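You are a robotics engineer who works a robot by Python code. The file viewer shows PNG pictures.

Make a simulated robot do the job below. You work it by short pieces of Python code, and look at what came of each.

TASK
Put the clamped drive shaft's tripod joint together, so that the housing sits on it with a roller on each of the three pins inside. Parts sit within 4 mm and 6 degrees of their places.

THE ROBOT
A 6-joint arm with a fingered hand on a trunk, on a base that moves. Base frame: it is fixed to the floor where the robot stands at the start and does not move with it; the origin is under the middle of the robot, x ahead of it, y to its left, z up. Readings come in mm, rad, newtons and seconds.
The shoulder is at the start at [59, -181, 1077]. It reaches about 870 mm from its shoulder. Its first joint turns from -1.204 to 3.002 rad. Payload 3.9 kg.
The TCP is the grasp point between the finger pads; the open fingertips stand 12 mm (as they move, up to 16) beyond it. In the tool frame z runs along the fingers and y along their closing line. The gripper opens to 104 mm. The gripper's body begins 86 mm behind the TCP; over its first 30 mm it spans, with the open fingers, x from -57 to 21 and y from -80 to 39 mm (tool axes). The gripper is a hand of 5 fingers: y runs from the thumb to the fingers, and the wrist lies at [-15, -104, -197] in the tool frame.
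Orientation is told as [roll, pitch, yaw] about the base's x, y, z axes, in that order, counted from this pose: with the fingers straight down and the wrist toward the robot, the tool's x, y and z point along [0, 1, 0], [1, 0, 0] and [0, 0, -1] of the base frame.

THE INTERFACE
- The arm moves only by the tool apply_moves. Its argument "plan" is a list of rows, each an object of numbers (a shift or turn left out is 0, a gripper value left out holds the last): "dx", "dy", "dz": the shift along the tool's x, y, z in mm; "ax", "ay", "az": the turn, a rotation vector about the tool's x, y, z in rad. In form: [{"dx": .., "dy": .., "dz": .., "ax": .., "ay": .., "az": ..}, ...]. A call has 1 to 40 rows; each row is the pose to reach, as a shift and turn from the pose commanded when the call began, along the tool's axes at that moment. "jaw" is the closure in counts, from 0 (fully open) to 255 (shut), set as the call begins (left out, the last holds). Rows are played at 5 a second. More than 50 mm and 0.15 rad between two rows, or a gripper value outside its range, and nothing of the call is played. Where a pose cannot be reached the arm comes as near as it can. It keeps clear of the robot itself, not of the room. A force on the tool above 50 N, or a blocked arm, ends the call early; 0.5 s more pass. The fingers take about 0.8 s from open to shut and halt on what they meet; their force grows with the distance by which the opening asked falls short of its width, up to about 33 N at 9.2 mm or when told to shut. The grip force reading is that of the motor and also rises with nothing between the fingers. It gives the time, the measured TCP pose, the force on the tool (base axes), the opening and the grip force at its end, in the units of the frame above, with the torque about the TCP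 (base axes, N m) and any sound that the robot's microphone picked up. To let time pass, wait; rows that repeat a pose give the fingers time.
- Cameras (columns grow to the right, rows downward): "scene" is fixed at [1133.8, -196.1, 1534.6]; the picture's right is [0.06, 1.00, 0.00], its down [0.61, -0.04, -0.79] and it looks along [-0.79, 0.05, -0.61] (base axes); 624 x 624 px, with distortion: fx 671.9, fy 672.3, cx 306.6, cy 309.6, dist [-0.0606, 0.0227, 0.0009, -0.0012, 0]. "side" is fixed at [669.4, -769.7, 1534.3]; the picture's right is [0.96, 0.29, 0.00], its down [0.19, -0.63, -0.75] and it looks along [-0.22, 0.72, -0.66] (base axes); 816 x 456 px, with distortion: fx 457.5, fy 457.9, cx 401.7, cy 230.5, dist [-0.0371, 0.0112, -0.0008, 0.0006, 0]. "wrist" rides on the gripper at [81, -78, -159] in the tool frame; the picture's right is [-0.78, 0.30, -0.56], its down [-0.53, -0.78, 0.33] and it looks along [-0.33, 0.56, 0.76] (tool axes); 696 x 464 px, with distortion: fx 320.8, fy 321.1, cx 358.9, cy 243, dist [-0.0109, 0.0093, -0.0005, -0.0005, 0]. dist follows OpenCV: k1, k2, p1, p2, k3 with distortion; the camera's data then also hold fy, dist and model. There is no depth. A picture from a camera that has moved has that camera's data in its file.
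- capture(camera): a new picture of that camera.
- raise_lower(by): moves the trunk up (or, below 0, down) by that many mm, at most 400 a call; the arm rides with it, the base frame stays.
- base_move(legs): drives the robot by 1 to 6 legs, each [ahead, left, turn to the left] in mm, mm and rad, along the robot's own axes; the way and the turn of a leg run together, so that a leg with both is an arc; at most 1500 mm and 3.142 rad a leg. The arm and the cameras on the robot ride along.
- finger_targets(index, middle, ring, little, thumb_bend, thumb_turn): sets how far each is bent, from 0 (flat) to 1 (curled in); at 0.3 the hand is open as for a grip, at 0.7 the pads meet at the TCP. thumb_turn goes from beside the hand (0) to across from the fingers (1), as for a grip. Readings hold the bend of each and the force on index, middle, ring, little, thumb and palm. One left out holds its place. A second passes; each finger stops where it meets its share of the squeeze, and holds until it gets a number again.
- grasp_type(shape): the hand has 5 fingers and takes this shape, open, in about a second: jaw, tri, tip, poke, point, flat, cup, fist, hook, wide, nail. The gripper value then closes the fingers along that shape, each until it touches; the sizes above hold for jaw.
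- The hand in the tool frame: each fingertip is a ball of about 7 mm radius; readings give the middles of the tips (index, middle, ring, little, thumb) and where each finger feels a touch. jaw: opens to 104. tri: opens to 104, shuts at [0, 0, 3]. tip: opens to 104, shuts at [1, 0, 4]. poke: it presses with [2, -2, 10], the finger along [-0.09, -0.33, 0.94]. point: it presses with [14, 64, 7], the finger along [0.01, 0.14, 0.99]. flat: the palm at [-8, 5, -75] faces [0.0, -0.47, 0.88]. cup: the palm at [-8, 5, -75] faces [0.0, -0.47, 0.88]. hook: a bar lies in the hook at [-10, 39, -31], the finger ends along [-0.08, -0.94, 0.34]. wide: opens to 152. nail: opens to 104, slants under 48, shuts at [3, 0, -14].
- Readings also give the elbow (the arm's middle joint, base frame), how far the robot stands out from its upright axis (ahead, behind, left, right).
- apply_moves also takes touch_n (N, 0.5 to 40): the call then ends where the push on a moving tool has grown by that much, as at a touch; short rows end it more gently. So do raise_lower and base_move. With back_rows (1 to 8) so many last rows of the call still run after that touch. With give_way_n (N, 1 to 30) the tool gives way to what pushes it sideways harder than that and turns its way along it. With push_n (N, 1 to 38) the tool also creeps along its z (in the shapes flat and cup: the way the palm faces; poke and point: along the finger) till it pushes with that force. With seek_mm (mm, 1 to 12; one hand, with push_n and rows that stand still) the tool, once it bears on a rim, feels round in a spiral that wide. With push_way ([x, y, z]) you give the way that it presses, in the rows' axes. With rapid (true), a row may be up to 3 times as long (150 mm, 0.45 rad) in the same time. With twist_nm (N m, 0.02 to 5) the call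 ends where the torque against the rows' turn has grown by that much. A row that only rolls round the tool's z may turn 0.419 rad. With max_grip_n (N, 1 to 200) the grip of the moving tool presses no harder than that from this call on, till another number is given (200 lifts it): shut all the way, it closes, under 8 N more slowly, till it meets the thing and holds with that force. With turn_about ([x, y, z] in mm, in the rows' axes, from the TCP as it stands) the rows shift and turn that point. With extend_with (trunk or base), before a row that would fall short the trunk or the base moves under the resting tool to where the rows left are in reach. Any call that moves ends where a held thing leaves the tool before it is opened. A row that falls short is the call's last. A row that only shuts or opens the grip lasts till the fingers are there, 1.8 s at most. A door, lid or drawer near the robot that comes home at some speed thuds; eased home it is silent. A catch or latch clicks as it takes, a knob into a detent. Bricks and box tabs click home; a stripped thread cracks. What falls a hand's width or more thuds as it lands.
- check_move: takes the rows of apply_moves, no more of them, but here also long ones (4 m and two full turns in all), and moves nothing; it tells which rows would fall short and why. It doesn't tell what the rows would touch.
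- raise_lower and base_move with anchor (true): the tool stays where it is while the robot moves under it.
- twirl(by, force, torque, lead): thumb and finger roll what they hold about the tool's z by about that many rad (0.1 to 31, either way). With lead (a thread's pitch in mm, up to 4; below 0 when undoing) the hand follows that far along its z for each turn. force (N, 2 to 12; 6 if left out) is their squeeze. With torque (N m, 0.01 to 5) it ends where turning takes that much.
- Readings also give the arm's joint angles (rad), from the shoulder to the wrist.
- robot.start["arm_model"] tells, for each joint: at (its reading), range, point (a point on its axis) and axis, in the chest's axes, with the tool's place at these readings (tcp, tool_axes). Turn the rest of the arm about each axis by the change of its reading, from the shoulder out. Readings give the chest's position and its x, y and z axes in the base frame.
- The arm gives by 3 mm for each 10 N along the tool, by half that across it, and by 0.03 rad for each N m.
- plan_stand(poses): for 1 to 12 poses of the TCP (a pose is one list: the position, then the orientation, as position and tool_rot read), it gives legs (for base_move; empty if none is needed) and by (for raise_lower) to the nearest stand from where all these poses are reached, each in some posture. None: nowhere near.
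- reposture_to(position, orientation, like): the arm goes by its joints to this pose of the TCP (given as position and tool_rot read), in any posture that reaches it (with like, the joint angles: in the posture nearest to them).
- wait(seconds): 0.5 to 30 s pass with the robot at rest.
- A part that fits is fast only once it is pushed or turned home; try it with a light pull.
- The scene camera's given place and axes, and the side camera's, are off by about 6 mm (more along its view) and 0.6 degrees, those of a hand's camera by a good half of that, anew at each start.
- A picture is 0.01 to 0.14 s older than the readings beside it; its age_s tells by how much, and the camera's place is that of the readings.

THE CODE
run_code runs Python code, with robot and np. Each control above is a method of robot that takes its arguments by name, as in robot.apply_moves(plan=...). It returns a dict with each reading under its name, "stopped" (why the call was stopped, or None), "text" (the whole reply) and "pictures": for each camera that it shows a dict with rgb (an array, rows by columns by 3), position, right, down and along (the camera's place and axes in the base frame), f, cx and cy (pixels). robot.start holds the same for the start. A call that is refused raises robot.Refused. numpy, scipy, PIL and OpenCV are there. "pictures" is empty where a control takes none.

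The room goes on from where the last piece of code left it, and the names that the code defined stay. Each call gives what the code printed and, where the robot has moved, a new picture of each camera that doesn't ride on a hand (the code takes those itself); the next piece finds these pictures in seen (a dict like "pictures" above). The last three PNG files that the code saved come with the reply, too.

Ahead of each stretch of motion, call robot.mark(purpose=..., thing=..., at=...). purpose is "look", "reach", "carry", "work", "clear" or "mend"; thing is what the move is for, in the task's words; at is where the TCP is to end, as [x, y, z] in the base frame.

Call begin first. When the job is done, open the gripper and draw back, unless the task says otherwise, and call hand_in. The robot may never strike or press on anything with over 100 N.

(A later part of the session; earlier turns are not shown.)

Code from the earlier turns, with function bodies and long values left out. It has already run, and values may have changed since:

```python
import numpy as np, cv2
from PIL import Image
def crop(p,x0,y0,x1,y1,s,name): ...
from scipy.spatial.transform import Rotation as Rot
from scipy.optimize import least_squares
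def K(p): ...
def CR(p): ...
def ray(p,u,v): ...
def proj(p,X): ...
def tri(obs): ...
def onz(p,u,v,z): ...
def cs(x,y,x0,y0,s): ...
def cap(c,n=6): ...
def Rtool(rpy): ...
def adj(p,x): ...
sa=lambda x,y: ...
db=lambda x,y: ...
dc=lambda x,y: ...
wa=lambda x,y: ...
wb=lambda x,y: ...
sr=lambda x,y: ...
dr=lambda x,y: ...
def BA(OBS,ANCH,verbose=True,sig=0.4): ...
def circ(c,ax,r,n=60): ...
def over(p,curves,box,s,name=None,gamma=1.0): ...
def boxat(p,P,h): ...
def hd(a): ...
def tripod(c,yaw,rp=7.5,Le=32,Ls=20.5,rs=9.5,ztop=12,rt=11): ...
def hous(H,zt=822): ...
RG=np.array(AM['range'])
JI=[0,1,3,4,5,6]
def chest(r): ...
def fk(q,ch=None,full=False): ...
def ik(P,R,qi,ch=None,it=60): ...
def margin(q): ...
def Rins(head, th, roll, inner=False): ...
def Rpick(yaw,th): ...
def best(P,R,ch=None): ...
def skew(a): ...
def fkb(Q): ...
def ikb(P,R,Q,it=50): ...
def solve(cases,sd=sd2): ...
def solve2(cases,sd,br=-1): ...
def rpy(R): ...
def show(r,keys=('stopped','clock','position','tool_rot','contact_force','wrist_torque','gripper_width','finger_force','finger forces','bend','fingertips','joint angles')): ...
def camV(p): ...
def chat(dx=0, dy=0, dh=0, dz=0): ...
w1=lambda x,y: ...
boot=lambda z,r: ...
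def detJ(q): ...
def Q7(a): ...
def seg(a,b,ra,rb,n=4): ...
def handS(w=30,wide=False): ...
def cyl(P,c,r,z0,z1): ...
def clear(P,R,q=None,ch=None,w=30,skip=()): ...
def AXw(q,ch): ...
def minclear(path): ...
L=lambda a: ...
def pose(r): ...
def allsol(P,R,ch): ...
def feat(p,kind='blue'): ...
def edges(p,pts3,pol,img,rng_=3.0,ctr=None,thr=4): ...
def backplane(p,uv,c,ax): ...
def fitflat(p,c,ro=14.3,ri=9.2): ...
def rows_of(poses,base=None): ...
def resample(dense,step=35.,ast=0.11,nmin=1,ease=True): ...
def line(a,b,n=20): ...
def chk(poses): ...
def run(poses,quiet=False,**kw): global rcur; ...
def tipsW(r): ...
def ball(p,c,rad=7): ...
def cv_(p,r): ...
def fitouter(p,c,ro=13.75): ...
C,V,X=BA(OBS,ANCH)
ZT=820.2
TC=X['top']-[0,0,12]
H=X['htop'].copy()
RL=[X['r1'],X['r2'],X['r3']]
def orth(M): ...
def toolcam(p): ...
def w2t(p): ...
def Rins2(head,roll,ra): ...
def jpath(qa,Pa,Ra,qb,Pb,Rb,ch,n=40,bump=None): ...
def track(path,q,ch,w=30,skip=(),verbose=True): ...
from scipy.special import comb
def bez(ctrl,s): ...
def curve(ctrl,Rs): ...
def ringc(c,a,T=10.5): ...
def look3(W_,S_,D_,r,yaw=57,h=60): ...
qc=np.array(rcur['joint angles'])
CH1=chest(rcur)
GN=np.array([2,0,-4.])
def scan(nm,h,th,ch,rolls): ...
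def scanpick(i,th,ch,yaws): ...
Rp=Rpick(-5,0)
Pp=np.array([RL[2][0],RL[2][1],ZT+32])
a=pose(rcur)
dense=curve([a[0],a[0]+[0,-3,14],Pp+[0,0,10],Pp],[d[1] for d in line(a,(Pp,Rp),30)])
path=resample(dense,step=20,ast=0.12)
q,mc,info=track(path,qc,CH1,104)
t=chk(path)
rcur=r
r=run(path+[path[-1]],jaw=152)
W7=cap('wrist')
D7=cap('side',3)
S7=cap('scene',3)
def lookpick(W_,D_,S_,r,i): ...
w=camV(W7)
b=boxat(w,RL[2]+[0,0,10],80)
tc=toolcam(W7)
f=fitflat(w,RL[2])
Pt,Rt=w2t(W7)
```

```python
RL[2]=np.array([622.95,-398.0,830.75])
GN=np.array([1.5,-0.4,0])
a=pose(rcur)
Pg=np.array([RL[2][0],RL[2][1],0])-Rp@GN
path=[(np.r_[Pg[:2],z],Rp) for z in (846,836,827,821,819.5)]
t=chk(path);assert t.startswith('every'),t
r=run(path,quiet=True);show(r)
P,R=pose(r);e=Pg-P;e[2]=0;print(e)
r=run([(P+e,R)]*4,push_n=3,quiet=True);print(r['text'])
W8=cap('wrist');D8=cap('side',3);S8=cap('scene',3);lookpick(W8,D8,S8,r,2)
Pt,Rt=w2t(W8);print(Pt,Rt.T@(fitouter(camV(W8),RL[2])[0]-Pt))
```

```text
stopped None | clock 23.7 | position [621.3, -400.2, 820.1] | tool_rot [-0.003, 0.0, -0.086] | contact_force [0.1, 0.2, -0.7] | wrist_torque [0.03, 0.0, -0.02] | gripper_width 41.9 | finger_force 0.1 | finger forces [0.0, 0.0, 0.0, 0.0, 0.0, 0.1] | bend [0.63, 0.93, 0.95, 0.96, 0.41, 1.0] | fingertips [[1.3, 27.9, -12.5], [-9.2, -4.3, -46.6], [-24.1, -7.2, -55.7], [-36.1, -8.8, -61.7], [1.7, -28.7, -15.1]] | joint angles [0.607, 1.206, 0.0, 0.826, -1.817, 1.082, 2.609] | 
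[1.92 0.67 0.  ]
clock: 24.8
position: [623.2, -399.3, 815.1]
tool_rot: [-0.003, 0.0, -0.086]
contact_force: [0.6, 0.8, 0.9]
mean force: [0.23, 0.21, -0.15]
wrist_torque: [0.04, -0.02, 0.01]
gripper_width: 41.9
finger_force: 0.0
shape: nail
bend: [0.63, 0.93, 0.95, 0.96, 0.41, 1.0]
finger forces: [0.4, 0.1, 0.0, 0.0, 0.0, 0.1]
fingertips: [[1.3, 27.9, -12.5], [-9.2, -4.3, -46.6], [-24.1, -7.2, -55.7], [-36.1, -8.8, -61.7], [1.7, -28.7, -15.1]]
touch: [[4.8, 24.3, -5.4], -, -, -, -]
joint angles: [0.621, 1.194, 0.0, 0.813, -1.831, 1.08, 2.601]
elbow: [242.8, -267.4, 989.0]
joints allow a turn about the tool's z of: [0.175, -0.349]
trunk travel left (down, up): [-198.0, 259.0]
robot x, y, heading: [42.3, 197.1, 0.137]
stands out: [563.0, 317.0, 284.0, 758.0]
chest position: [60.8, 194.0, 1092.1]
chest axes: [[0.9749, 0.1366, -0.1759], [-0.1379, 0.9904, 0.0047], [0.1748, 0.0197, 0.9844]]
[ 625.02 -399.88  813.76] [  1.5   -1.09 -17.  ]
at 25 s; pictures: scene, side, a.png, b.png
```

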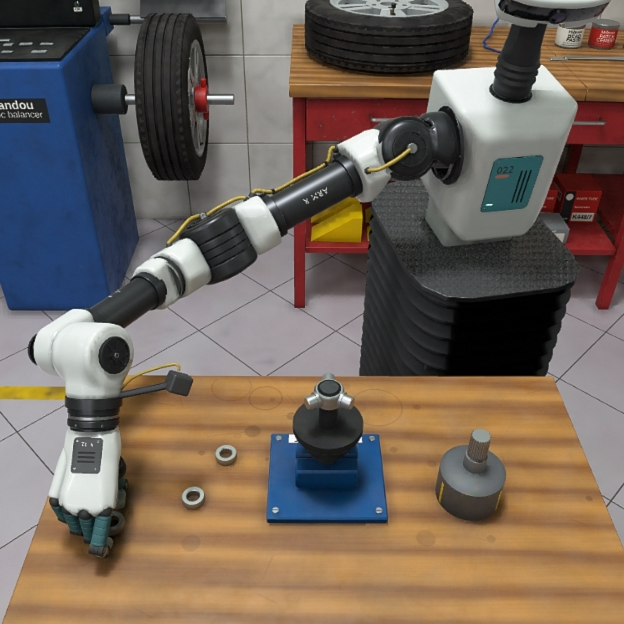

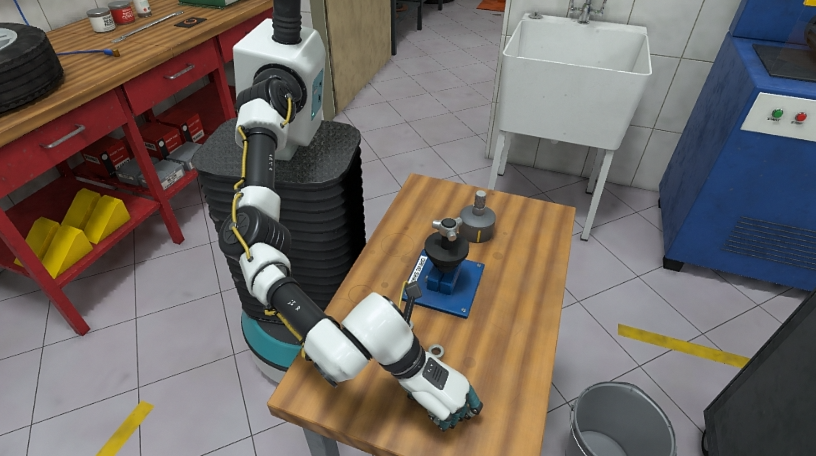

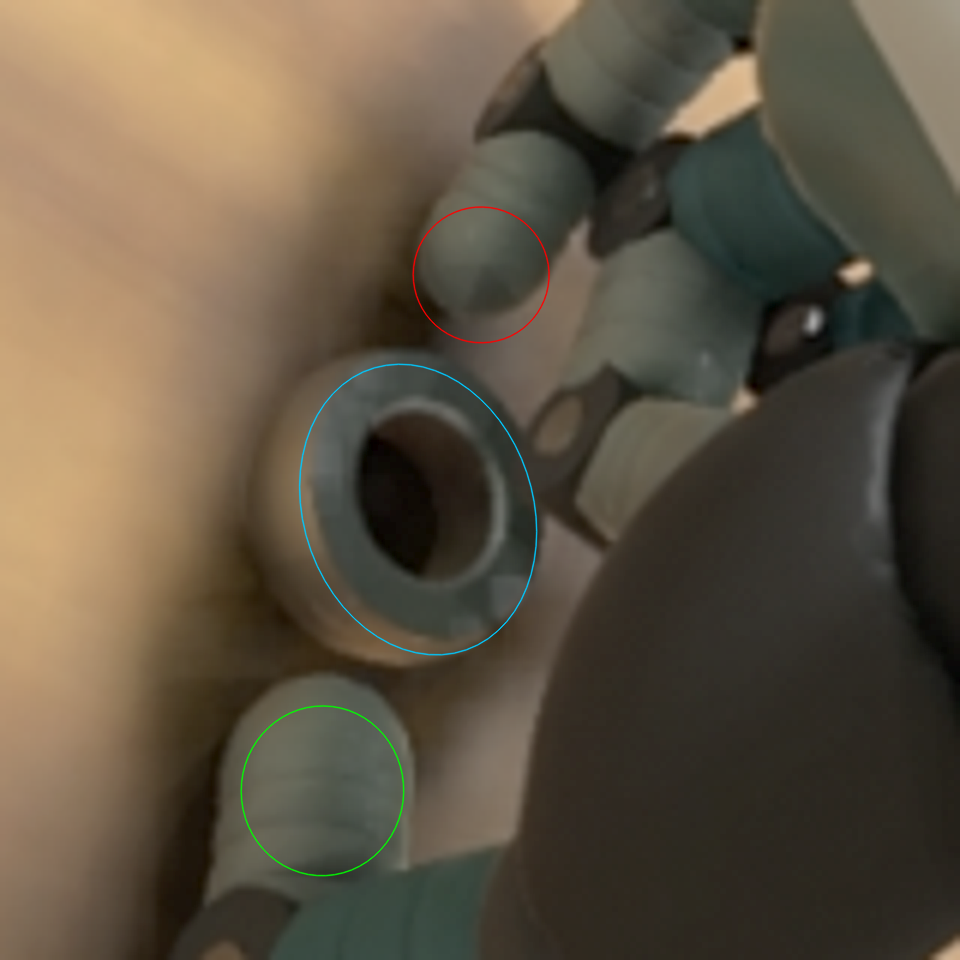

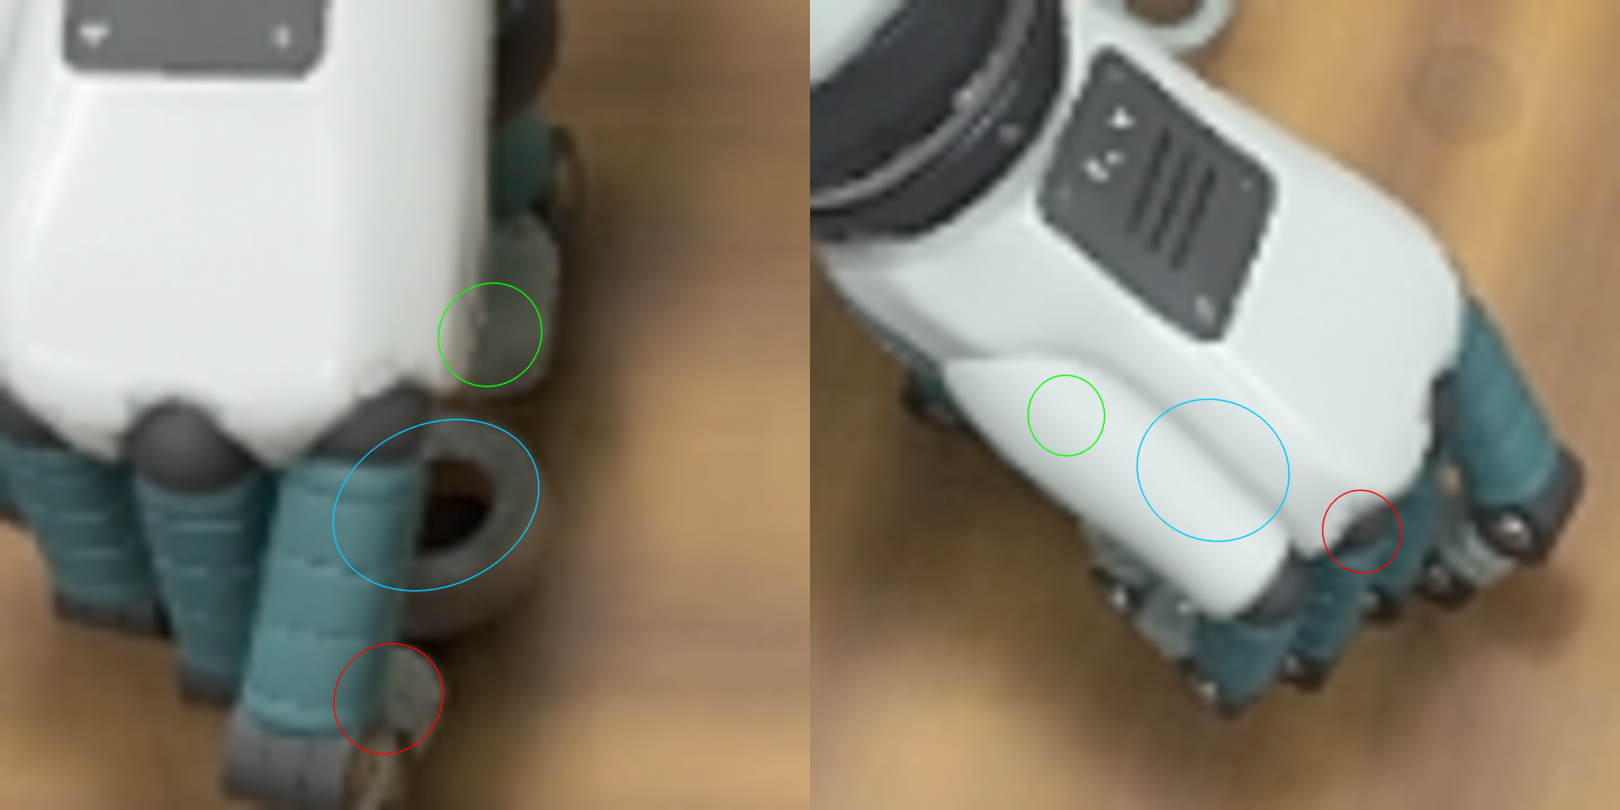

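```python
r=robot.apply_moves(plan=[{'dz':0}]*6,jaw=255,max_grip_n=5,push_n=3);rcur=r;print(r['text'])
W9=cap('wrist');tc=toolcam(W9)
over(tc,[np.array([p]) for p in rcur['fingertips']],(280,220,420,380),7,'a.png',gamma=0.6)
```

```text
clock: 27.6
position: [622.3, -400.1, 813.6]
tool_rot: [-0.003, 0.0, -0.086]
contact_force: [-0.6, -1.0, 3.1]
mean force: [-0.09, -0.13, 3.4]
wrist_torque: [0.02, 0.0, 0.0]
gripper_width: 23.4
finger_force: 5.0
shape: nail
bend: [0.72, 0.99, 1.0, 1.0, 0.5, 1.0]
finger forces: [8.4, 0.1, 0.0, 0.1, 7.1, 0.1]
fingertips: [[2.2, 18.0, -14.0], [-7.7, -2.7, -56.6], [-25.4, -6.3, -64.3], [-36.8, -6.1, -68.3], [2.1, -21.6, -15.8]]
touch: [[3.1, 12.5, -11.1], -, -, -, [0.4, -15.9, -12.8]]
joint angles: [0.62, 1.192, 0.0, 0.81, -1.829, 1.077, 2.599]
elbow: [242.8, -267.4, 989.0]
joints allow a turn about the tool's z of: [0.175, -0.349]
trunk travel left (down, up): [-198.0, 259.0]
robot x, y, heading: [42.3, 197.1, 0.137]
stands out: [556.0, 317.0, 284.0, 757.0]
chest position: [60.6, 194.3, 1092.1]
chest axes: [[0.9749, 0.1365, -0.1757], [-0.1379, 0.9904, 0.0044], [0.1746, 0.02, 0.9844]]
at 28 s; pictures: scene, side, a.png
```

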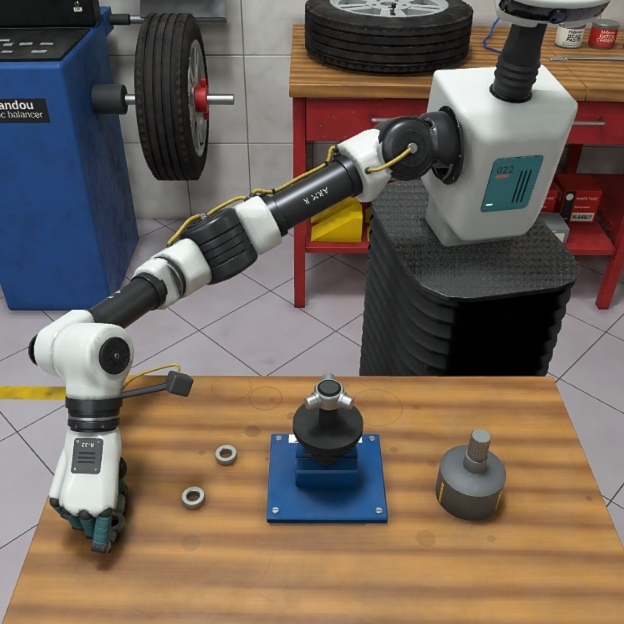

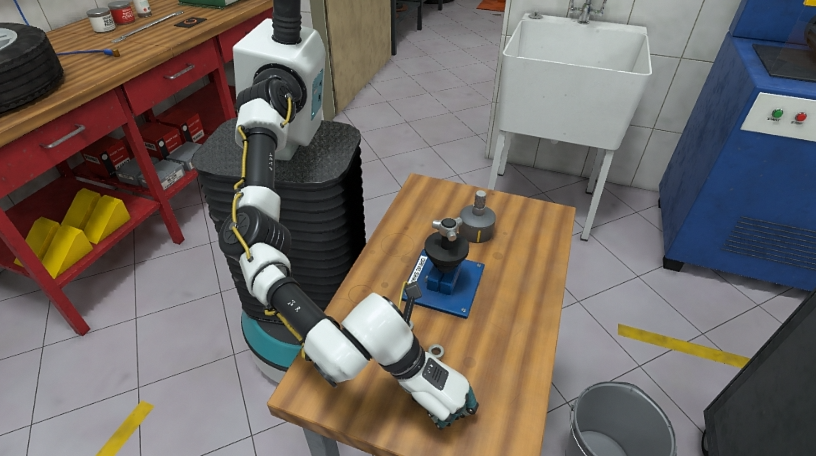

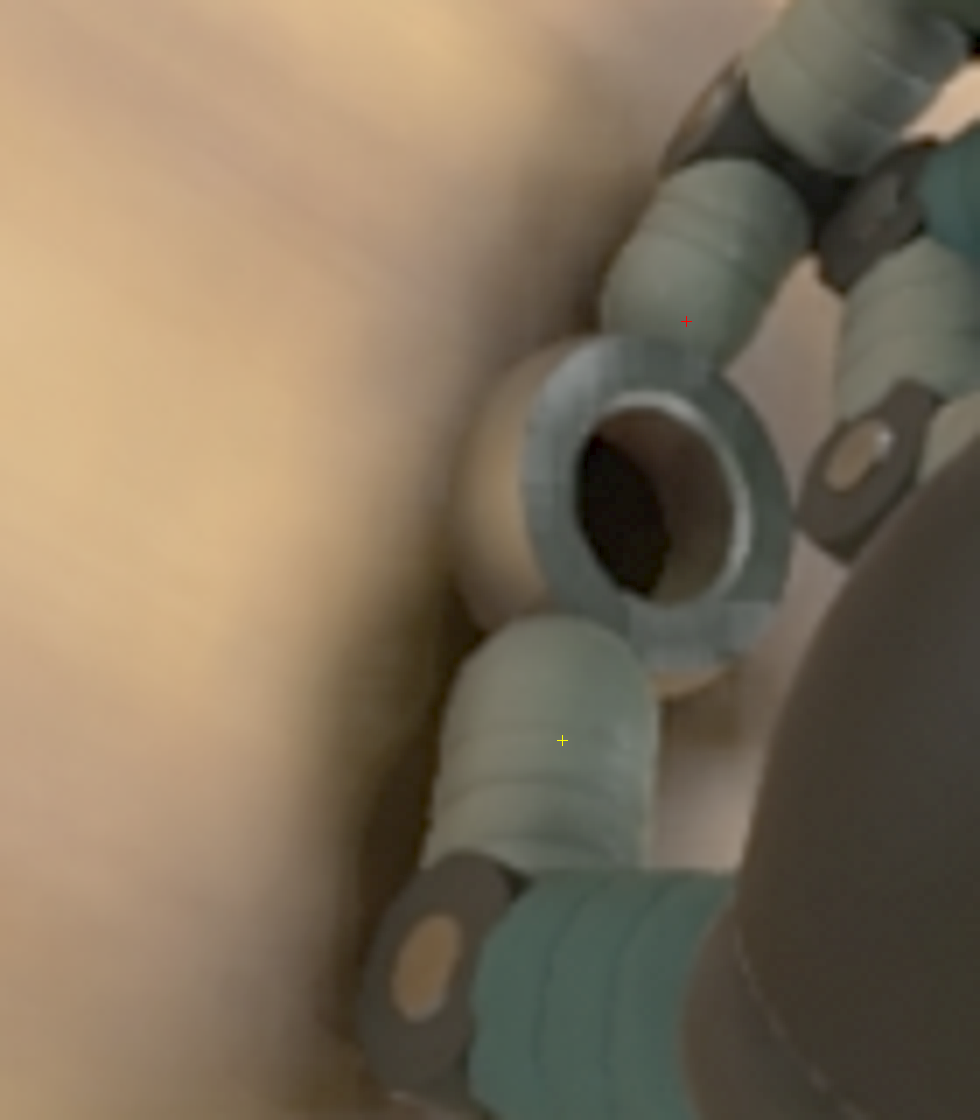

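```python
robot.mark(purpose='carry',thing='first roller onto its pin',at=L(TC+hd(177)*12))
r=robot.apply_moves(plan=[{'dz':-z} for z in (3,8,16,24,32,40)]);rcur=r;print(r['text'])
W10=cap('wrist');tc=toolcam(W10)
rc=np.array([1.8,-1.7,-12.1]);ra=np.array([0,0,1.])
over(tc,[np.array([p]) for p in rcur['fingertips']]+ringc(rc,ra),(300,230,420,360),9,'a.png',gamma=0.6)
```

```text
clock: 29.3
position: [622.5, -401.8, 851.2]
tool_rot: [-0.003, 0.0, -0.086]
contact_force: [0.3, 0.3, -0.8]
wrist_torque: [-0.02, -0.01, -0.03]
gripper_width: 22.8
finger_force: 5.5
shape: nail
bend: [0.72, 0.99, 1.0, 1.0, 0.5, 1.0]
finger forces: [5.5, 0.1, 0.1, 0.0, 5.4, 0.0]
fingertips: [[1.8, 18.4, -12.7], [-7.7, -2.7, -56.6], [-25.4, -6.3, -64.3], [-36.8, -6.1, -68.3], [2.1, -21.6, -15.8]]
touch: [[1.7, 13.3, -9.7], -, -, -, [1.3, -15.5, -9.6]]
joint angles: [0.682, 1.227, 0.0, 0.838, -1.859, 1.155, 2.632]
elbow: [244.2, -271.9, 1002.0]
joints allow a turn about the tool's z of: [0.175, -0.524]
trunk travel left (down, up): [-198.0, 259.0]
robot x, y, heading: [42.3, 197.2, 0.137]
stands out: [555.0, 317.0, 284.0, 758.0]
chest position: [61.0, 193.9, 1092.1]
chest axes: [[0.9749, 0.1366, -0.176], [-0.1379, 0.9904, 0.0048], [0.175, 0.0196, 0.9844]]
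at 29 s; pictures: scene, side, a.png
```

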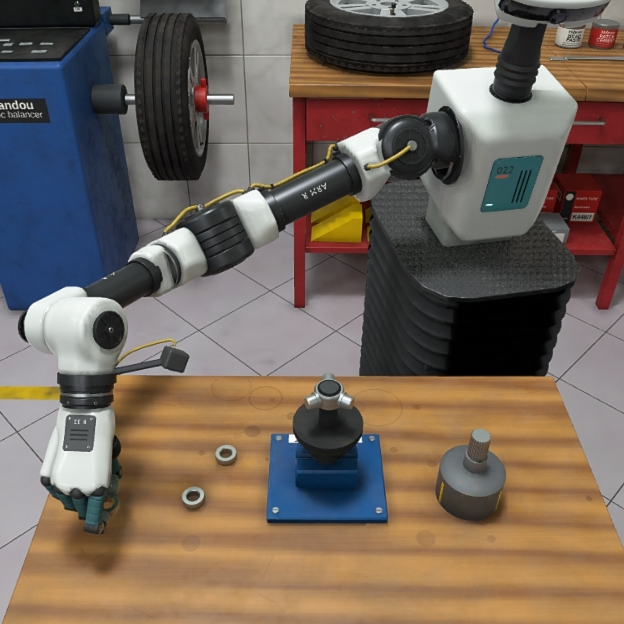

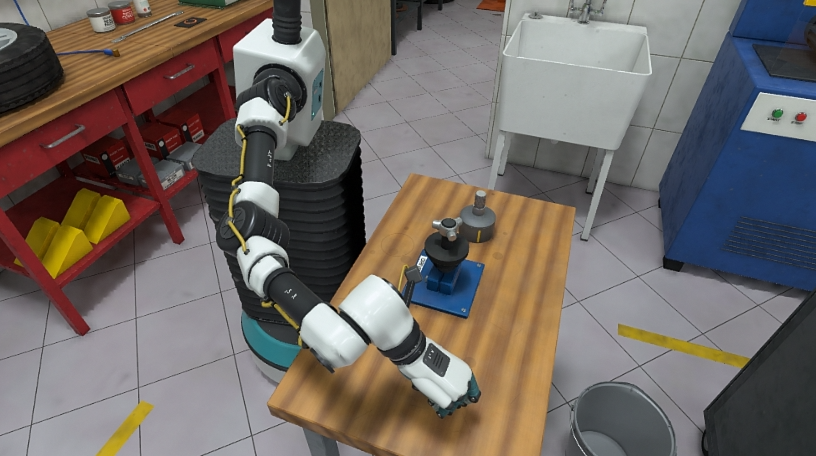

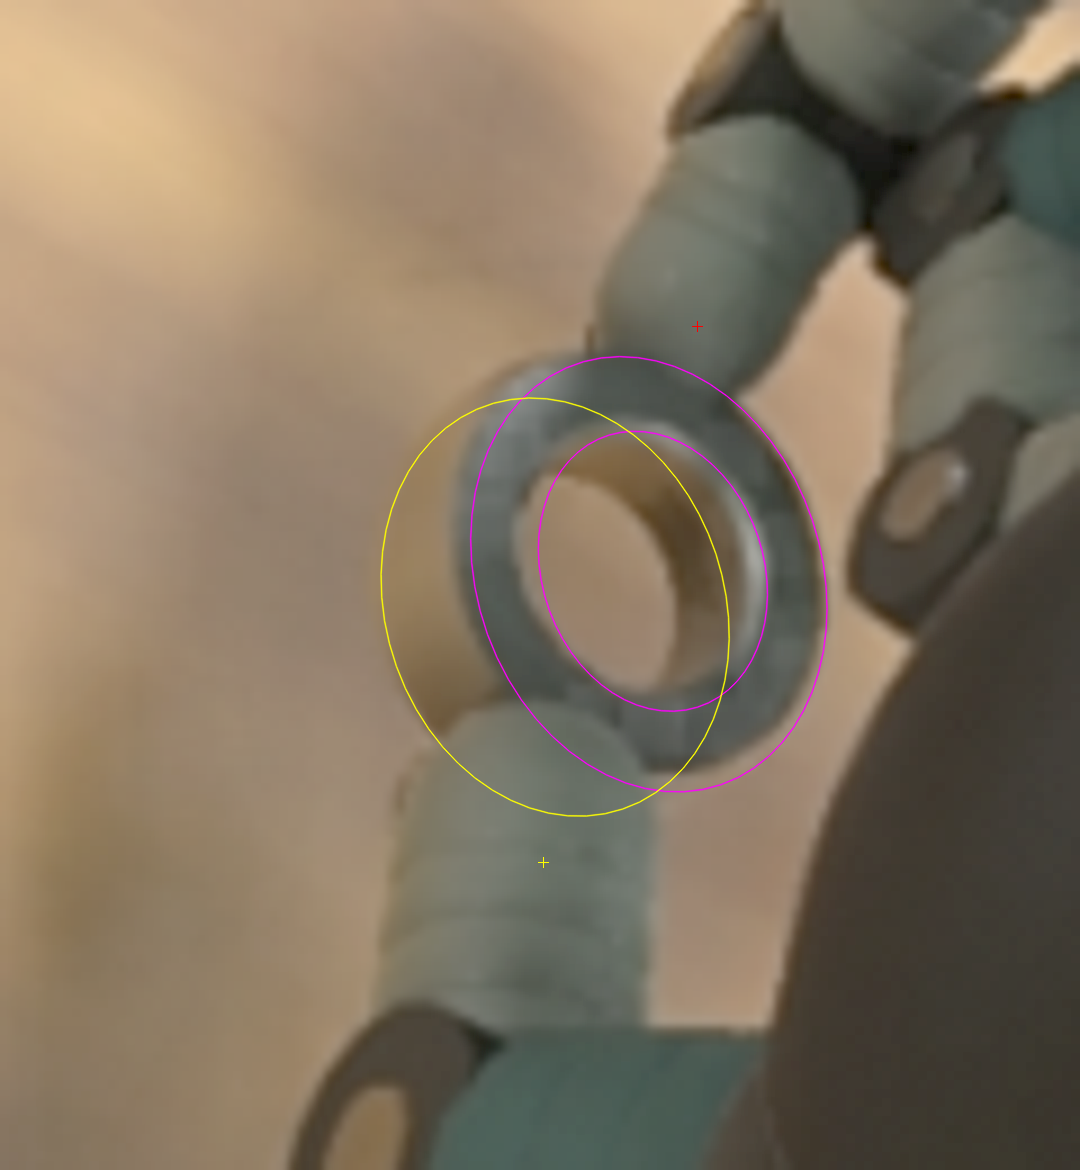

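```python
r=robot.raise_lower(by=180);rcur=r;print(r['text'])
W11=cap('wrist');tc=toolcam(W11)
over(tc,[np.array([p]) for p in rcur['fingertips']]+ringc(rc,ra),(300,230,420,360),9,'a.png',gamma=0.6)
Image.fromarray(W11['rgb']).resize((1392,928),Image.LANCZOS).save('b.png')
qc=np.array(rcur['joint angles']);CH1=chest(rcur)
GN=rc.copy()
scan('A',177,0,CH1,[-180,-150,-45,-30,-15,0,15,30,45,150])
```

```text
clock: 32.1
position: [624.0, -400.7, 1031.6]
tool_rot: [0.001, 0.005, -0.087]
contact_force: [-1.0, 0.4, -0.4]
wrist_torque: [-0.01, 0.02, 0.01]
gripper_width: 22.2
finger_force: 5.4
shape: nail
bend: [0.72, 0.99, 1.0, 1.0, 0.5, 1.0]
finger forces: [5.3, 0.1, 0.1, 0.0, 5.2, 0.0]
fingertips: [[1.8, 18.4, -12.7], [-7.7, -2.7, -56.6], [-25.3, -5.3, -63.5], [-36.8, -6.1, -68.3], [1.3, -21.0, -13.5]]
touch: [[-0.1, 12.8, -10.5], -, -, -, [1.7, -15.5, -11.2]]
joint angles: [0.829, 1.068, 0.0, 0.642, -2.131, 1.196, 2.532]
elbow: [258.5, -249.0, 1185.9]
trunk travel left (down, up): [-378.0, 79.0]
robot x, y, heading: [42.3, 197.1, 0.137]
stands out: [556.0, 317.0, 284.0, 754.0]
chest position: [18.0, 186.7, 1272.8]
chest axes: [[0.9902, 0.138, -0.0198], [-0.1379, 0.9904, 0.0049], [0.0203, -0.0021, 0.9998]]
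    A th 0 roll -180 [-0.5  1.3  1.7 -2.6 -0.6  2.2] m 0.28 det -0.35 boot 36.6
    A th 0 roll -150 [-0.4  0.7  1.7  0.2  0.7 -0.7] m 0.77 det 0.46 table 15.3
    A th 0 roll -150 [-0.4  1.   1.5 -2.7 -0.8  2.5] m 0.19 det -0.71 table 15.3
    A th 0 roll -45 [-0.2  0.3  1.9  1.3  0.8 -0.3] m 0.62 det 0.67 boot 10.0
    A th 0 roll -30 [-0.2  0.3  2.   1.6  0.9 -0.3] m 0.54 det 0.69 boot 18.8
    A th 0 roll -15 [-0.2  0.4  2.   1.9  1.  -0.3] m 0.46 det 0.71 boot 18.7
    A th 0 roll 0 [-0.2  0.4  2.1  2.1  1.1 -0.3] m 0.4 det 0.7 boot 16.0
    A th 0 roll 15 [-0.2  0.5  2.2  2.4  1.2 -0.2] m 0.35 det 0.67 boot 12.0
    A th 0 roll 30 [-0.2  0.6  2.2  2.6  1.3  0. ] m 0.22 det 0.63 boot 8.5
at 32 s; pictures: scene, side, a.png, b.png
```

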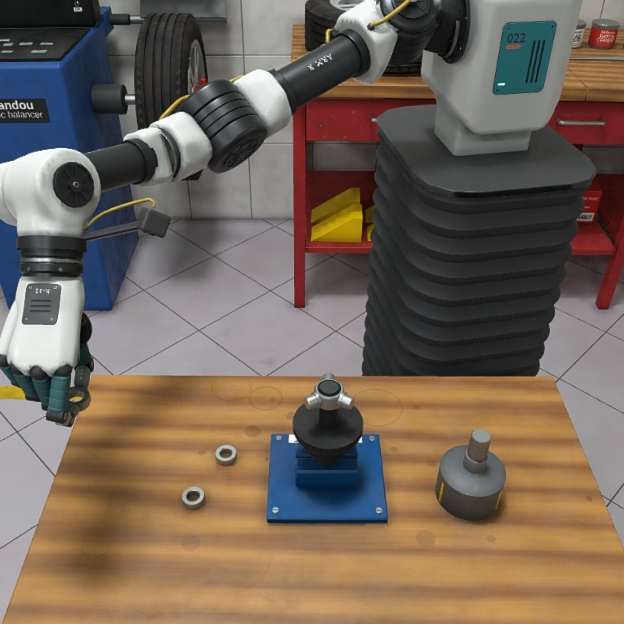

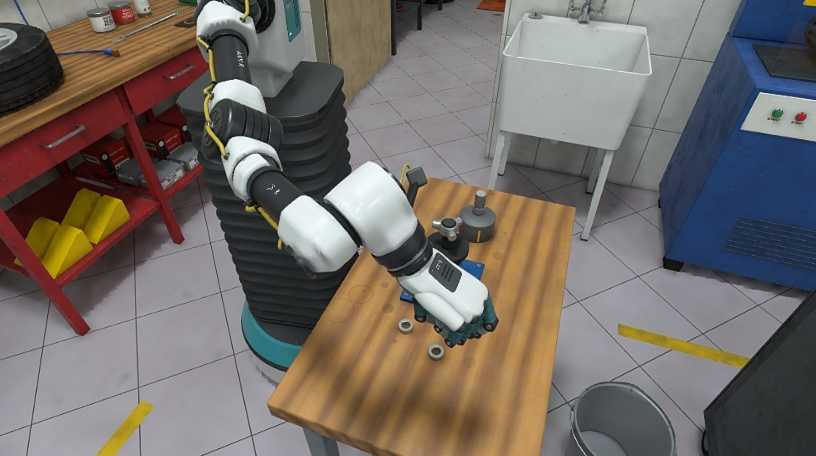

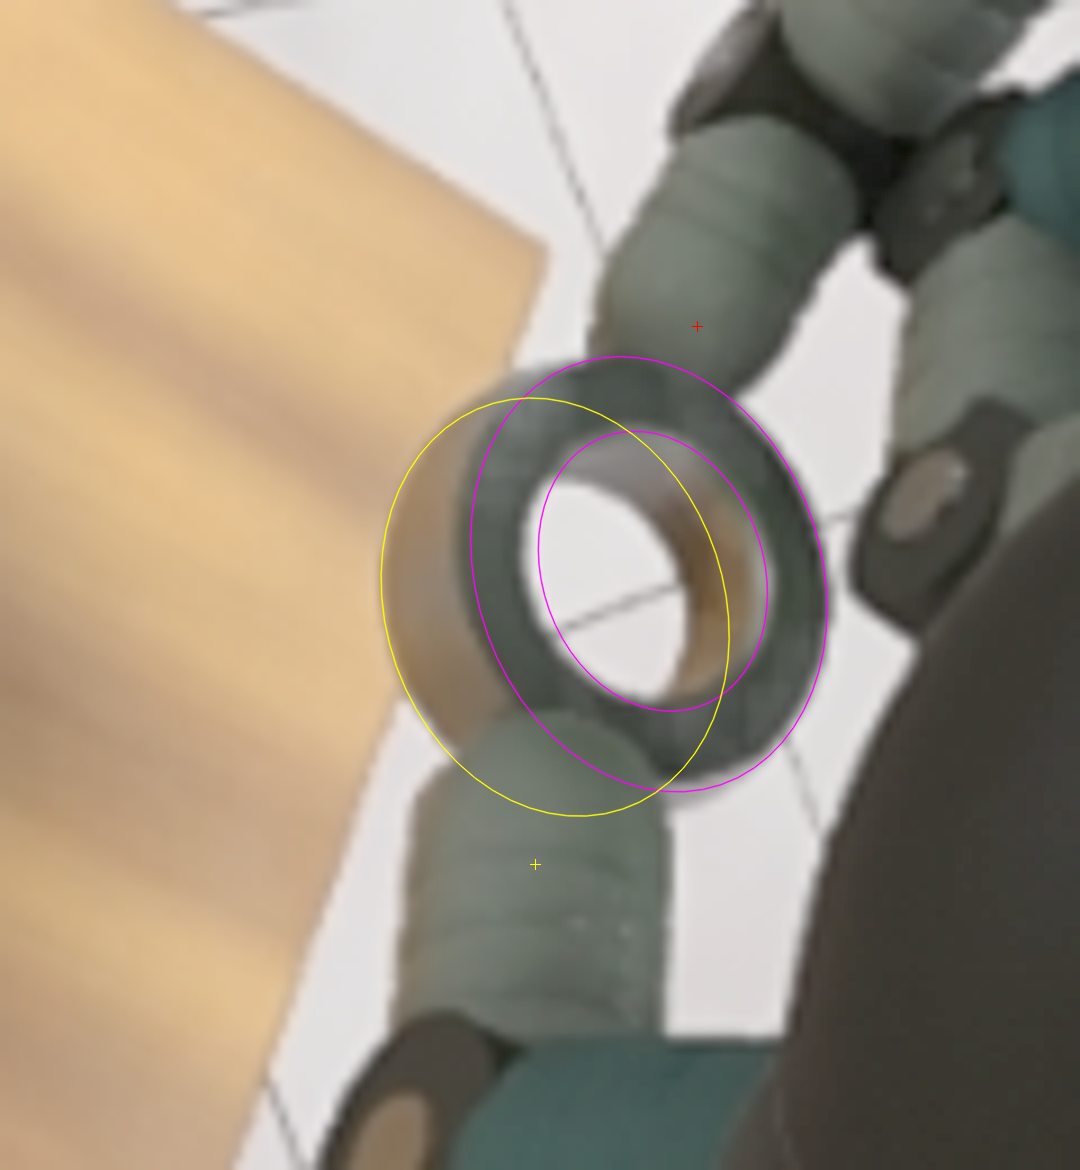

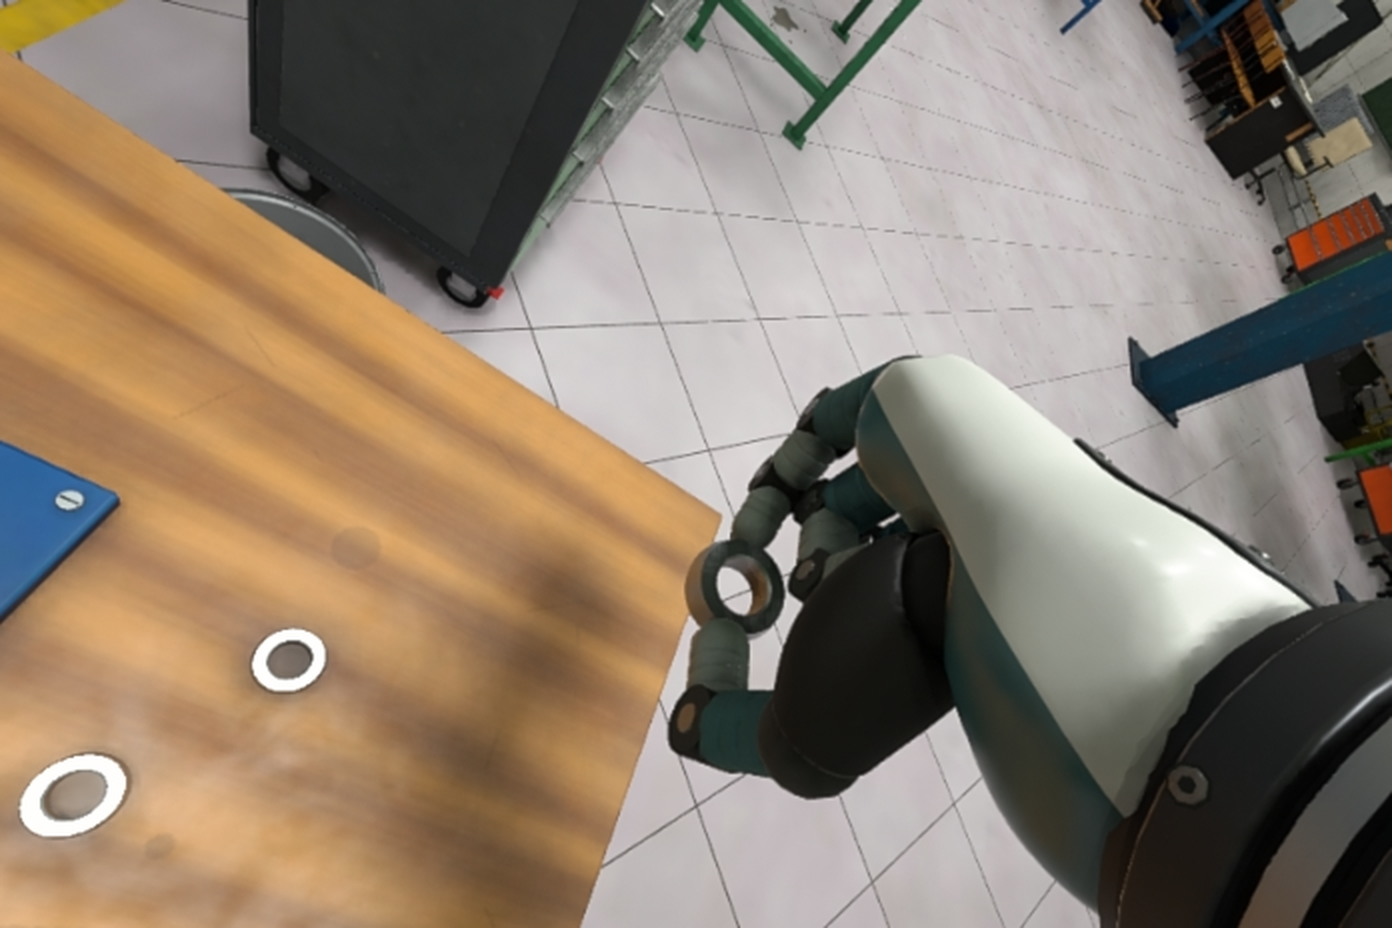

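```python
def handS(w=30,wide=False):
    h=w/2+5
    s=seg((2,h,-13),(4,h+20,-18),7,8,3)+seg((4,h+20,-18),(8,h+30,-38),8,9)+seg((8,h+30,-38),(10,22,-76),10,11,5)
    s+=seg((2,-h,-14.5),(2,-h-24,-20),8,9,4)+seg((2,-h-24,-20),(2,-h-24,-48),10,11)+seg((2,-h-24,-48),(0,-45,-90),14,20)
    for x,dzz in ((-11,0),(-29,-5),(-47,-14)):
        s+=seg((x,20,-76+dzz),(x,32,-32+dzz),11,10)+seg((x,32,-32+dzz),(x*0.85,6,-29+dzz),10,9)+seg((x*0.85,6,-29+dzz),(x*0.8,-5,-46+dzz),9,7)
    for x in (4,-17,-38): s+=seg((x,12,-80),(x,-35,-125),21,24)
    s+=seg((-15,-45,-130),(-15,-104,-197),38,50)+[[81,-78,-159,28],[45,-78,-165,18]]
    return np.array(s)
rc=np.array([1.8,-1.6,-11.5])
P,R=pose(rcur)
cand={}
for ro,seed in ((-180,[-0.5,1.3,1.7,-2.6,-0.6,2.2]),(-150,[-0.4,0.7,1.7,0.2,0.7,-0.7]),(-20,[-0.2,0.3,2.0,1.8,0.9,-0.3])):
    RA=Rins(177,0,ro);PA=TC+hd(177)*(30+5.25+30)-RA@rc
    qA,e=ik(PA,RA,Q7(seed),CH1);print(ro,qA[JI],e,'elbow',fk(qA,CH1,True)[2][2])
    cand[ro]=(PA,RA,qA)
    for s in np.linspace(0,1,11):
        q=qc+(qA-qc)*s;p,r_=fk(q,CH1);c=clear(p,r_,q,CH1);print('   ',p.round(),'z',r_[:,2],round(detJ(q),2),min(c,key=c.get),min(c.values()))
```

```text
-180 [-0.69  1.4   1.7  -2.29 -0.73  1.92] 5.3222137808276495e-06 elbow [ 112.84 -308.47 1210.98]
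    [ 622. -397. 1035.] z [-0. -0. -1.] 0.63 table 220.4
    [ 623. -433. 1022.] z [ 0.05 -0.25 -0.97] 0.59 pins 191.7
    [ 626. -455. 1019.] z [ 0.12 -0.47 -0.87] 0.5 pins 168.0
    [ 631. -462. 1020.] z [ 0.22 -0.64 -0.74] 0.38 pins 151.9
    [ 637. -450. 1022.] z [ 0.35 -0.74 -0.58] 0.25 pins 142.3
    [ 641. -420. 1022.] z [ 0.49 -0.76 -0.42] 0.11 pins 137.4
    [ 639. -376. 1016.] z [ 0.65 -0.71 -0.29] -0.02 boot 132.3
    [ 628. -319. 1005.] z [ 0.79 -0.59 -0.18] -0.13 pins 81.7
    [ 603. -255.  993.] z [ 0.9  -0.42 -0.1 ] -0.2 pins 24.5
    [ 563. -189.  982.] z [ 0.97 -0.24 -0.05] -0.25 pins -21.2
    [ 511. -126.  978.] z [ 1.   -0.05  0.  ] -0.27 pins 31.7
-150 [-0.52  0.77  1.79  0.36  0.71 -0.81] 2.045076120684341e-06 elbow [  17.79 -224.08 1052.53]
    [ 622. -397. 1035.] z [-0. -0. -1.] 0.63 table 220.4
    [ 641. -345. 1025.] z [ 0.13 -0.07 -0.99] 0.71 pins 185.0
    [ 650. -291. 1015.] z [ 0.3  -0.07 -0.95] 0.76 pins 138.9
    [ 650. -237. 1009.] z [ 0.48 -0.01 -0.88] 0.78 pins 89.7
    [ 642. -188. 1007.] z [ 0.65  0.1  -0.76] 0.77 pins 54.1
    [ 627. -149. 1009.] z [ 0.77  0.21 -0.6 ] 0.74 pins 26.7
    [ 607. -122. 1014.] z [ 0.86  0.28 -0.42] 0.69 pins 6.1
    [ 586. -108. 1016.] z [ 0.93  0.28 -0.25] 0.62 pins -2.4
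    [ 564. -108. 1013.] z [ 0.97  0.22 -0.11] 0.53 pins -9.2
    [ 539. -116. 1001.] z [ 1.    0.1  -0.02] 0.44 pins -0.3
    [ 511. -128.  978.] z [ 1.   -0.05  0.  ] 0.36 table 21.1
-20 [-0.34  0.34  2.1   1.74  0.96 -0.31] 5.160733850341915e-07 elbow [  15.51 -104.37  970.33]
    [ 622. -397. 1035.] z [-0. -0. -1.] 0.63 table 220.4
    [ 660. -290. 1049.] z [ 0.2   0.12 -0.97] 0.78 pins 153.5
    [ 668. -191. 1074.] z [ 0.37  0.32 -0.87] 0.88 pins 100.4
    [ 652. -115. 1109.] z [ 0.5   0.56 -0.66] 0.92 pins 92.6
    [ 623.  -72. 1148.] z [ 0.57  0.74 -0.36] 0.91 pins 62.6
    [ 594.  -65. 1181.] z [ 0.61  0.79 -0.  ] 0.87 pins 17.6
    [ 571.  -88. 1192.] z [0.66 0.68 0.31] 0.81 pins 18.0
    [ 558. -124. 1174.] z [0.75 0.45 0.49] 0.75 pins 41.4
    [ 548. -153. 1123.] z [0.86 0.18 0.47] 0.71 pins 51.0
    [ 535. -159. 1051.] z [ 0.96 -0.01  0.28] 0.68 pins 24.8
    [ 511. -130.  975.] z [ 1.   -0.05  0.  ] 0.64 pins 31.4
at 32 s; pictures: none, as the robot has not moved
```

```python
for ro in (-20,-150):
  PA,RA,qA=cand[ro]
  for mode in ('slerp','joint'):
    Rs=[d[1] for d in (line((P,R),(PA,RA),60) if mode=='slerp' else jpath(qc,P,R,qA,PA,RA,CH1,60))]
    dense=curve([P,P+[-40,60,0],PA+hd(177)*45+[0,-30,15],PA],Rs)
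    path=resample(dense,step=30,ast=0.12)
    q,mc,info=track(path,qc,CH1,verbose=False)
    print(ro,mode,len(path),q[JI],mc,'err',info[:,0].max().round(3),'margin',info[:,1].min().round(2),'det',info[:,2].min().round(2),'dq',info[:,3].max().round(2))
    if len(path)<=40: print(chk(path)[:300])
```

```text
-20 slerp 17 [-0.31  0.32  1.7  -1.7  -0.94  3.  ] {'table': 55.1, 'hub': 45.4, 'pins': 31.4, 'boot': 40.3, 'plate': 92.9, 'hous': 147.3} err 0.525 margin 0.0 det -0.95 dq 0.94
would fall short: row 4, 5, 6, 7, 8, 9, 10, 11, 12, 13, 14, 15, 16, 17 (row 4: the arm can't take that pose from this posture; short by 18.0 mm and 0.105 rad; another posture of the arm reaches the last pose; with extend_with the robot looks for a place from which the rows are in reach)
fingertips a
-20 joint 34 [-0.35  0.33  2.12  1.74  0.96 -0.33] {'table': -70.8, 'hub': 43.4, 'pins': 31.4, 'boot': 22.3, 'plate': 20.8, 'hous': 147.3} err 0.816 margin 0.0 det -0.22 dq 0.62
would fall short: row 10, 11, 12, 13, 14, 15, 16, 17, 18, 19, 20, 21, 22 (row 10: joint 3 at its end (1 is at the shoulder); short by 6.0 mm and 0.105 rad; another posture of the arm reaches the last pose; with extend_with the robot looks for a place from which the rows are in reach)
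fingertips at t
-150 slerp 17 [-0.8   1.82  2.46 -2.86  0.58  2.82] {'table': 21.1, 'hub': 45.1, 'pins': 31.1, 'boot': 36.4, 'plate': 91.7, 'hous': 164.8} err 1.876 margin 0.0 det -0.02 dq 0.86
would fall short: row 4, 5, 6, 7, 8, 9, 10, 11, 12, 13, 14, 15, 16, 17 (row 4: the arm can't take that pose from this posture; short by 19.0 mm and 0.105 rad; another posture of the arm reaches the last pose; with extend_with the robot looks for a place from which the rows are in reach)
fingertips a
-150 joint 23 [-0.53  0.78  1.81  0.39  0.7  -0.84] {'table': 21.1, 'hub': 45.1, 'pins': 31.1, 'boot': 36.4, 'plate': 91.7, 'hous': 164.8} err 0.104 margin 0.35 det 0.0 dq 0.36
would fall short: row 11, 12, 13, 14, 15, 16, 17, 18, 19, 20, 21, 22, 23 (row 11: the arm can't take that pose from this posture; short by 5.0 mm and 0.035 rad; another posture of the arm reaches the last pose; with extend_with the robot looks for a place from which the rows are in reach)
fingertips
at 32 s; pictures: scene, side
```

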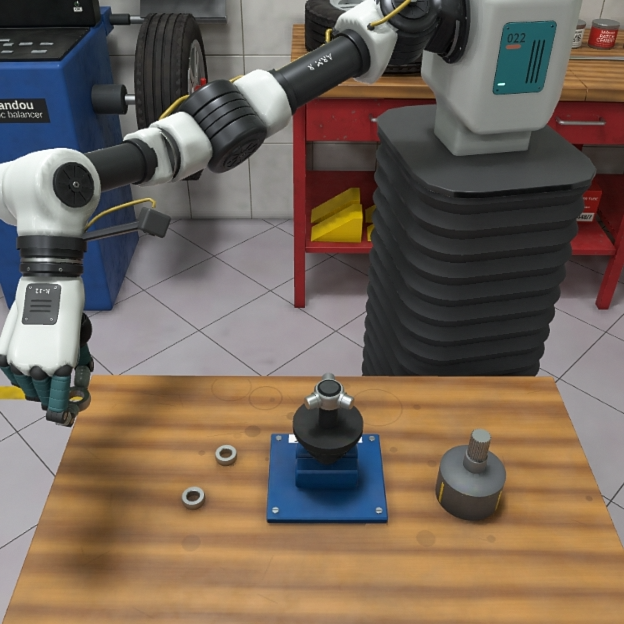

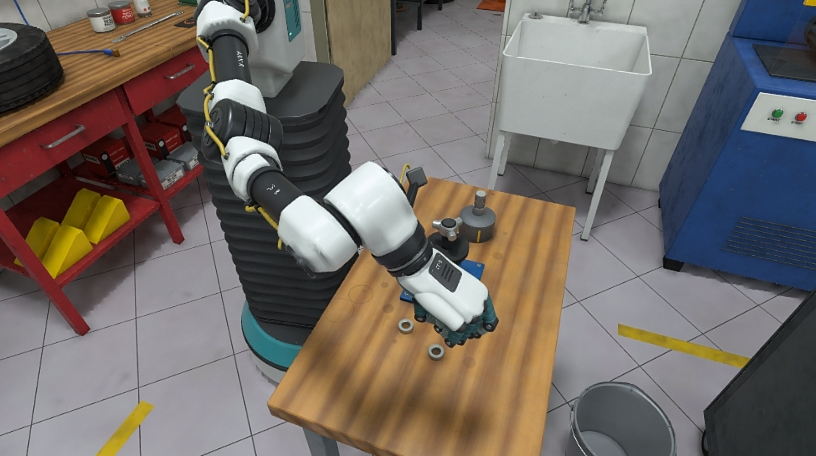

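```python
from scipy.optimize import minimize
EXTRA=[]   # further obstacles: (centre, radius, z0, z1)
def fkw(Q,ch):
    p,r_,pts,axs=fkb(Q);cp,cR=ch
    return p@cR.T+cp,cR@r_,pts@cR.T+cp,axs@cR.T
def clearb(p,r_,pts,axs,hs,obst):
    S_=p[:,None]+np.einsum('nij,kj->nki',r_,hs[:,:3]);rr=hs[:,3]
    cor=pts[:,3]+axs[:,3]*np.sum((pts[:,4]-pts[:,3])*axs[:,3],1)[:,None]
    A=np.stack([pts[:,2],pts[:,3]]+[pts[:,3]+(cor-pts[:,3])*s for s in (0.25,0.5,0.75,1)]+[(cor+pts[:,4])/2],1)
    S_=np.concatenate([S_,A],1);rr=np.r_[rr,62,55,45,45,50,52,52]
    F=S_.reshape(-1,3)
    xe=365+0.063*(F[:,1]+200)
    dx=xe-F[:,0];dz=F[:,2]-ZT
    d=np.where((dx>0)&(dz>0),np.hypot(dx,dz),np.maximum(dx,dz))
    for c,rad,z0,z1 in obst: d=np.minimum(d,cyl(F,c,rad,z0,z1))
    return (d.reshape(len(p),-1)-rr).min(1)
def obstacles(hous=True):
    o=[(TC,34,TC[2]-50,TC[2]+16),(TC,43,ZT,TC[2]-46),(TC,100,ZT,ZT+14)]
    if hous: o+=[(H,41,ZT,ZT+58),(H,14,ZT,H[2])]
    return o+EXTRA
def plan(qa,Pa,Ra,qb,Pb,Rb,ch,hs=None,want=45,n=40,obst=None,mind=0.3,init=None):
    hs=handS() if hs is None else hs; obst=obstacles() if obst is None else obst
    s=np.linspace(0,1,n);B=np.stack([comb(4,i)*s**i*(1-s)**(4-i) for i in range(5)],1)
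    sg=np.sign(detJ(qb))
    def ev(x):
        c=np.array([qa+(qb-qa)*k/4 for k in range(5)]);c[1:4][:,JI]+=x.reshape(3,6)
        Q=B@c;p,r_,pts,axs=fkw(Q,ch)
        det=np.linalg.det(np.concatenate([np.cross(axs,p[:,None]-pts)/300,axs],2))*sg
        return Q,p,r_,clearb(p,r_,pts,axs,hs,obst),det
    _,_,_,c0,d0=ev(np.zeros(18))
    w_=np.minimum(want,np.minimum(c0[0]+s*200,c0[-1]+(1-s)*200)-2); dm=np.minimum(mind,np.minimum(d0[0]+s,d0[-1]+1-s)-0.02)
    def res(x):
        Q,p,r_,cl,det=ev(x);mg=np.minimum(Q-RG[:,0],RG[:,1]-Q)[:,JI].min(1)
        rv=Rot.from_matrix(r_[:-1].transpose(0,2,1)@r_[1:]).as_rotvec()
        return np.r_[np.diff(p,axis=0).ravel()/25,rv.ravel()/0.12,np.diff(Q,axis=0).ravel()/0.2,np.maximum(0,w_-cl)/2,np.maximum(0,dm-det)/0.02,np.maximum(0,np.minimum(0.18,np.minimum(mg[0]+s,mg[-1]+1-s))-mg)/0.015]
    so=least_squares(res,np.zeros(18) if init is None else init,max_nfev=60)
    Q,p,r_,cl,det=ev(so.x)
    oa=Pa-p[0];ob=Pb-p[-1];ea=Rot.from_matrix(Ra@r_[0].T).as_rotvec();eb=Rot.from_matrix(Rb@r_[-1].T).as_rotvec()
    dense=[(p[i]+oa*(1-s[i])+ob*s[i],Rot.from_rotvec(ea*(1-s[i])+eb*s[i]).as_matrix()@r_[i]) for i in range(n)]
    print('cost',round(so.cost,1),'len',np.linalg.norm(np.diff(p,axis=0),axis=1).sum().round(),'clear',cl[::4].round(),cl[-1].round(),'det',det.min().round(2))
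    return dense,Q
pl={}
for ro in (-20,-150):
    PA,RA,qA=cand[ro]
    dense,Q=plan(qc,P,R,qA,PA,RA,CH1)
    path=resample(dense,step=32,ast=0.125);pl[ro]=path
    print(ro,len(path),[tuple(p.round().astype(int).tolist()) for p,_ in path[::3]]);print(chk(path)[:250])
```

```text
cost 20.1 len 383.0 clear [220. 201. 179. 157. 130.  94.  61.  46.  46.  42.] 28.0 det 0.44
-20 24 [(623, -394, 1029), (624, -354, 1034), (623, -320, 1054), (611, -281, 1070), (583, -233, 1078), (544, -191, 1077), (511, -165, 1058), (502, -145, 1011)]
every row is in reach
fingertips at the last pose, as now bent (base frame): [[497.0, -145.0, 982.0], [454.0, -126.0, 965.0], [447.0, -130.0, 948.0], [442.0, -133.0, 937.0], [498.0, -108.0, 967.0]]
cost 14.5 len 340.0 clear [220. 203. 183. 157. 124.  91.  65.  49.  45.  38.] 24.0 det 0.36
-150 19 [(622, -398, 1026), (620, -368, 1007), (608, -334, 987), (574, -296, 965), (527, -239, 953), (496, -172, 957), (511, -128, 978)]
every row is in reach
fingertips at the last pose, as now bent (base frame): [[499.0, -109.0, 985.0], [454.0, -130.0, 982.0], [446.0, -140.0, 996.0], [441.0, -147.0, 1006.0], [496.0, -144.0, 966.0]]
at 32 s; pictures: scene, side
```

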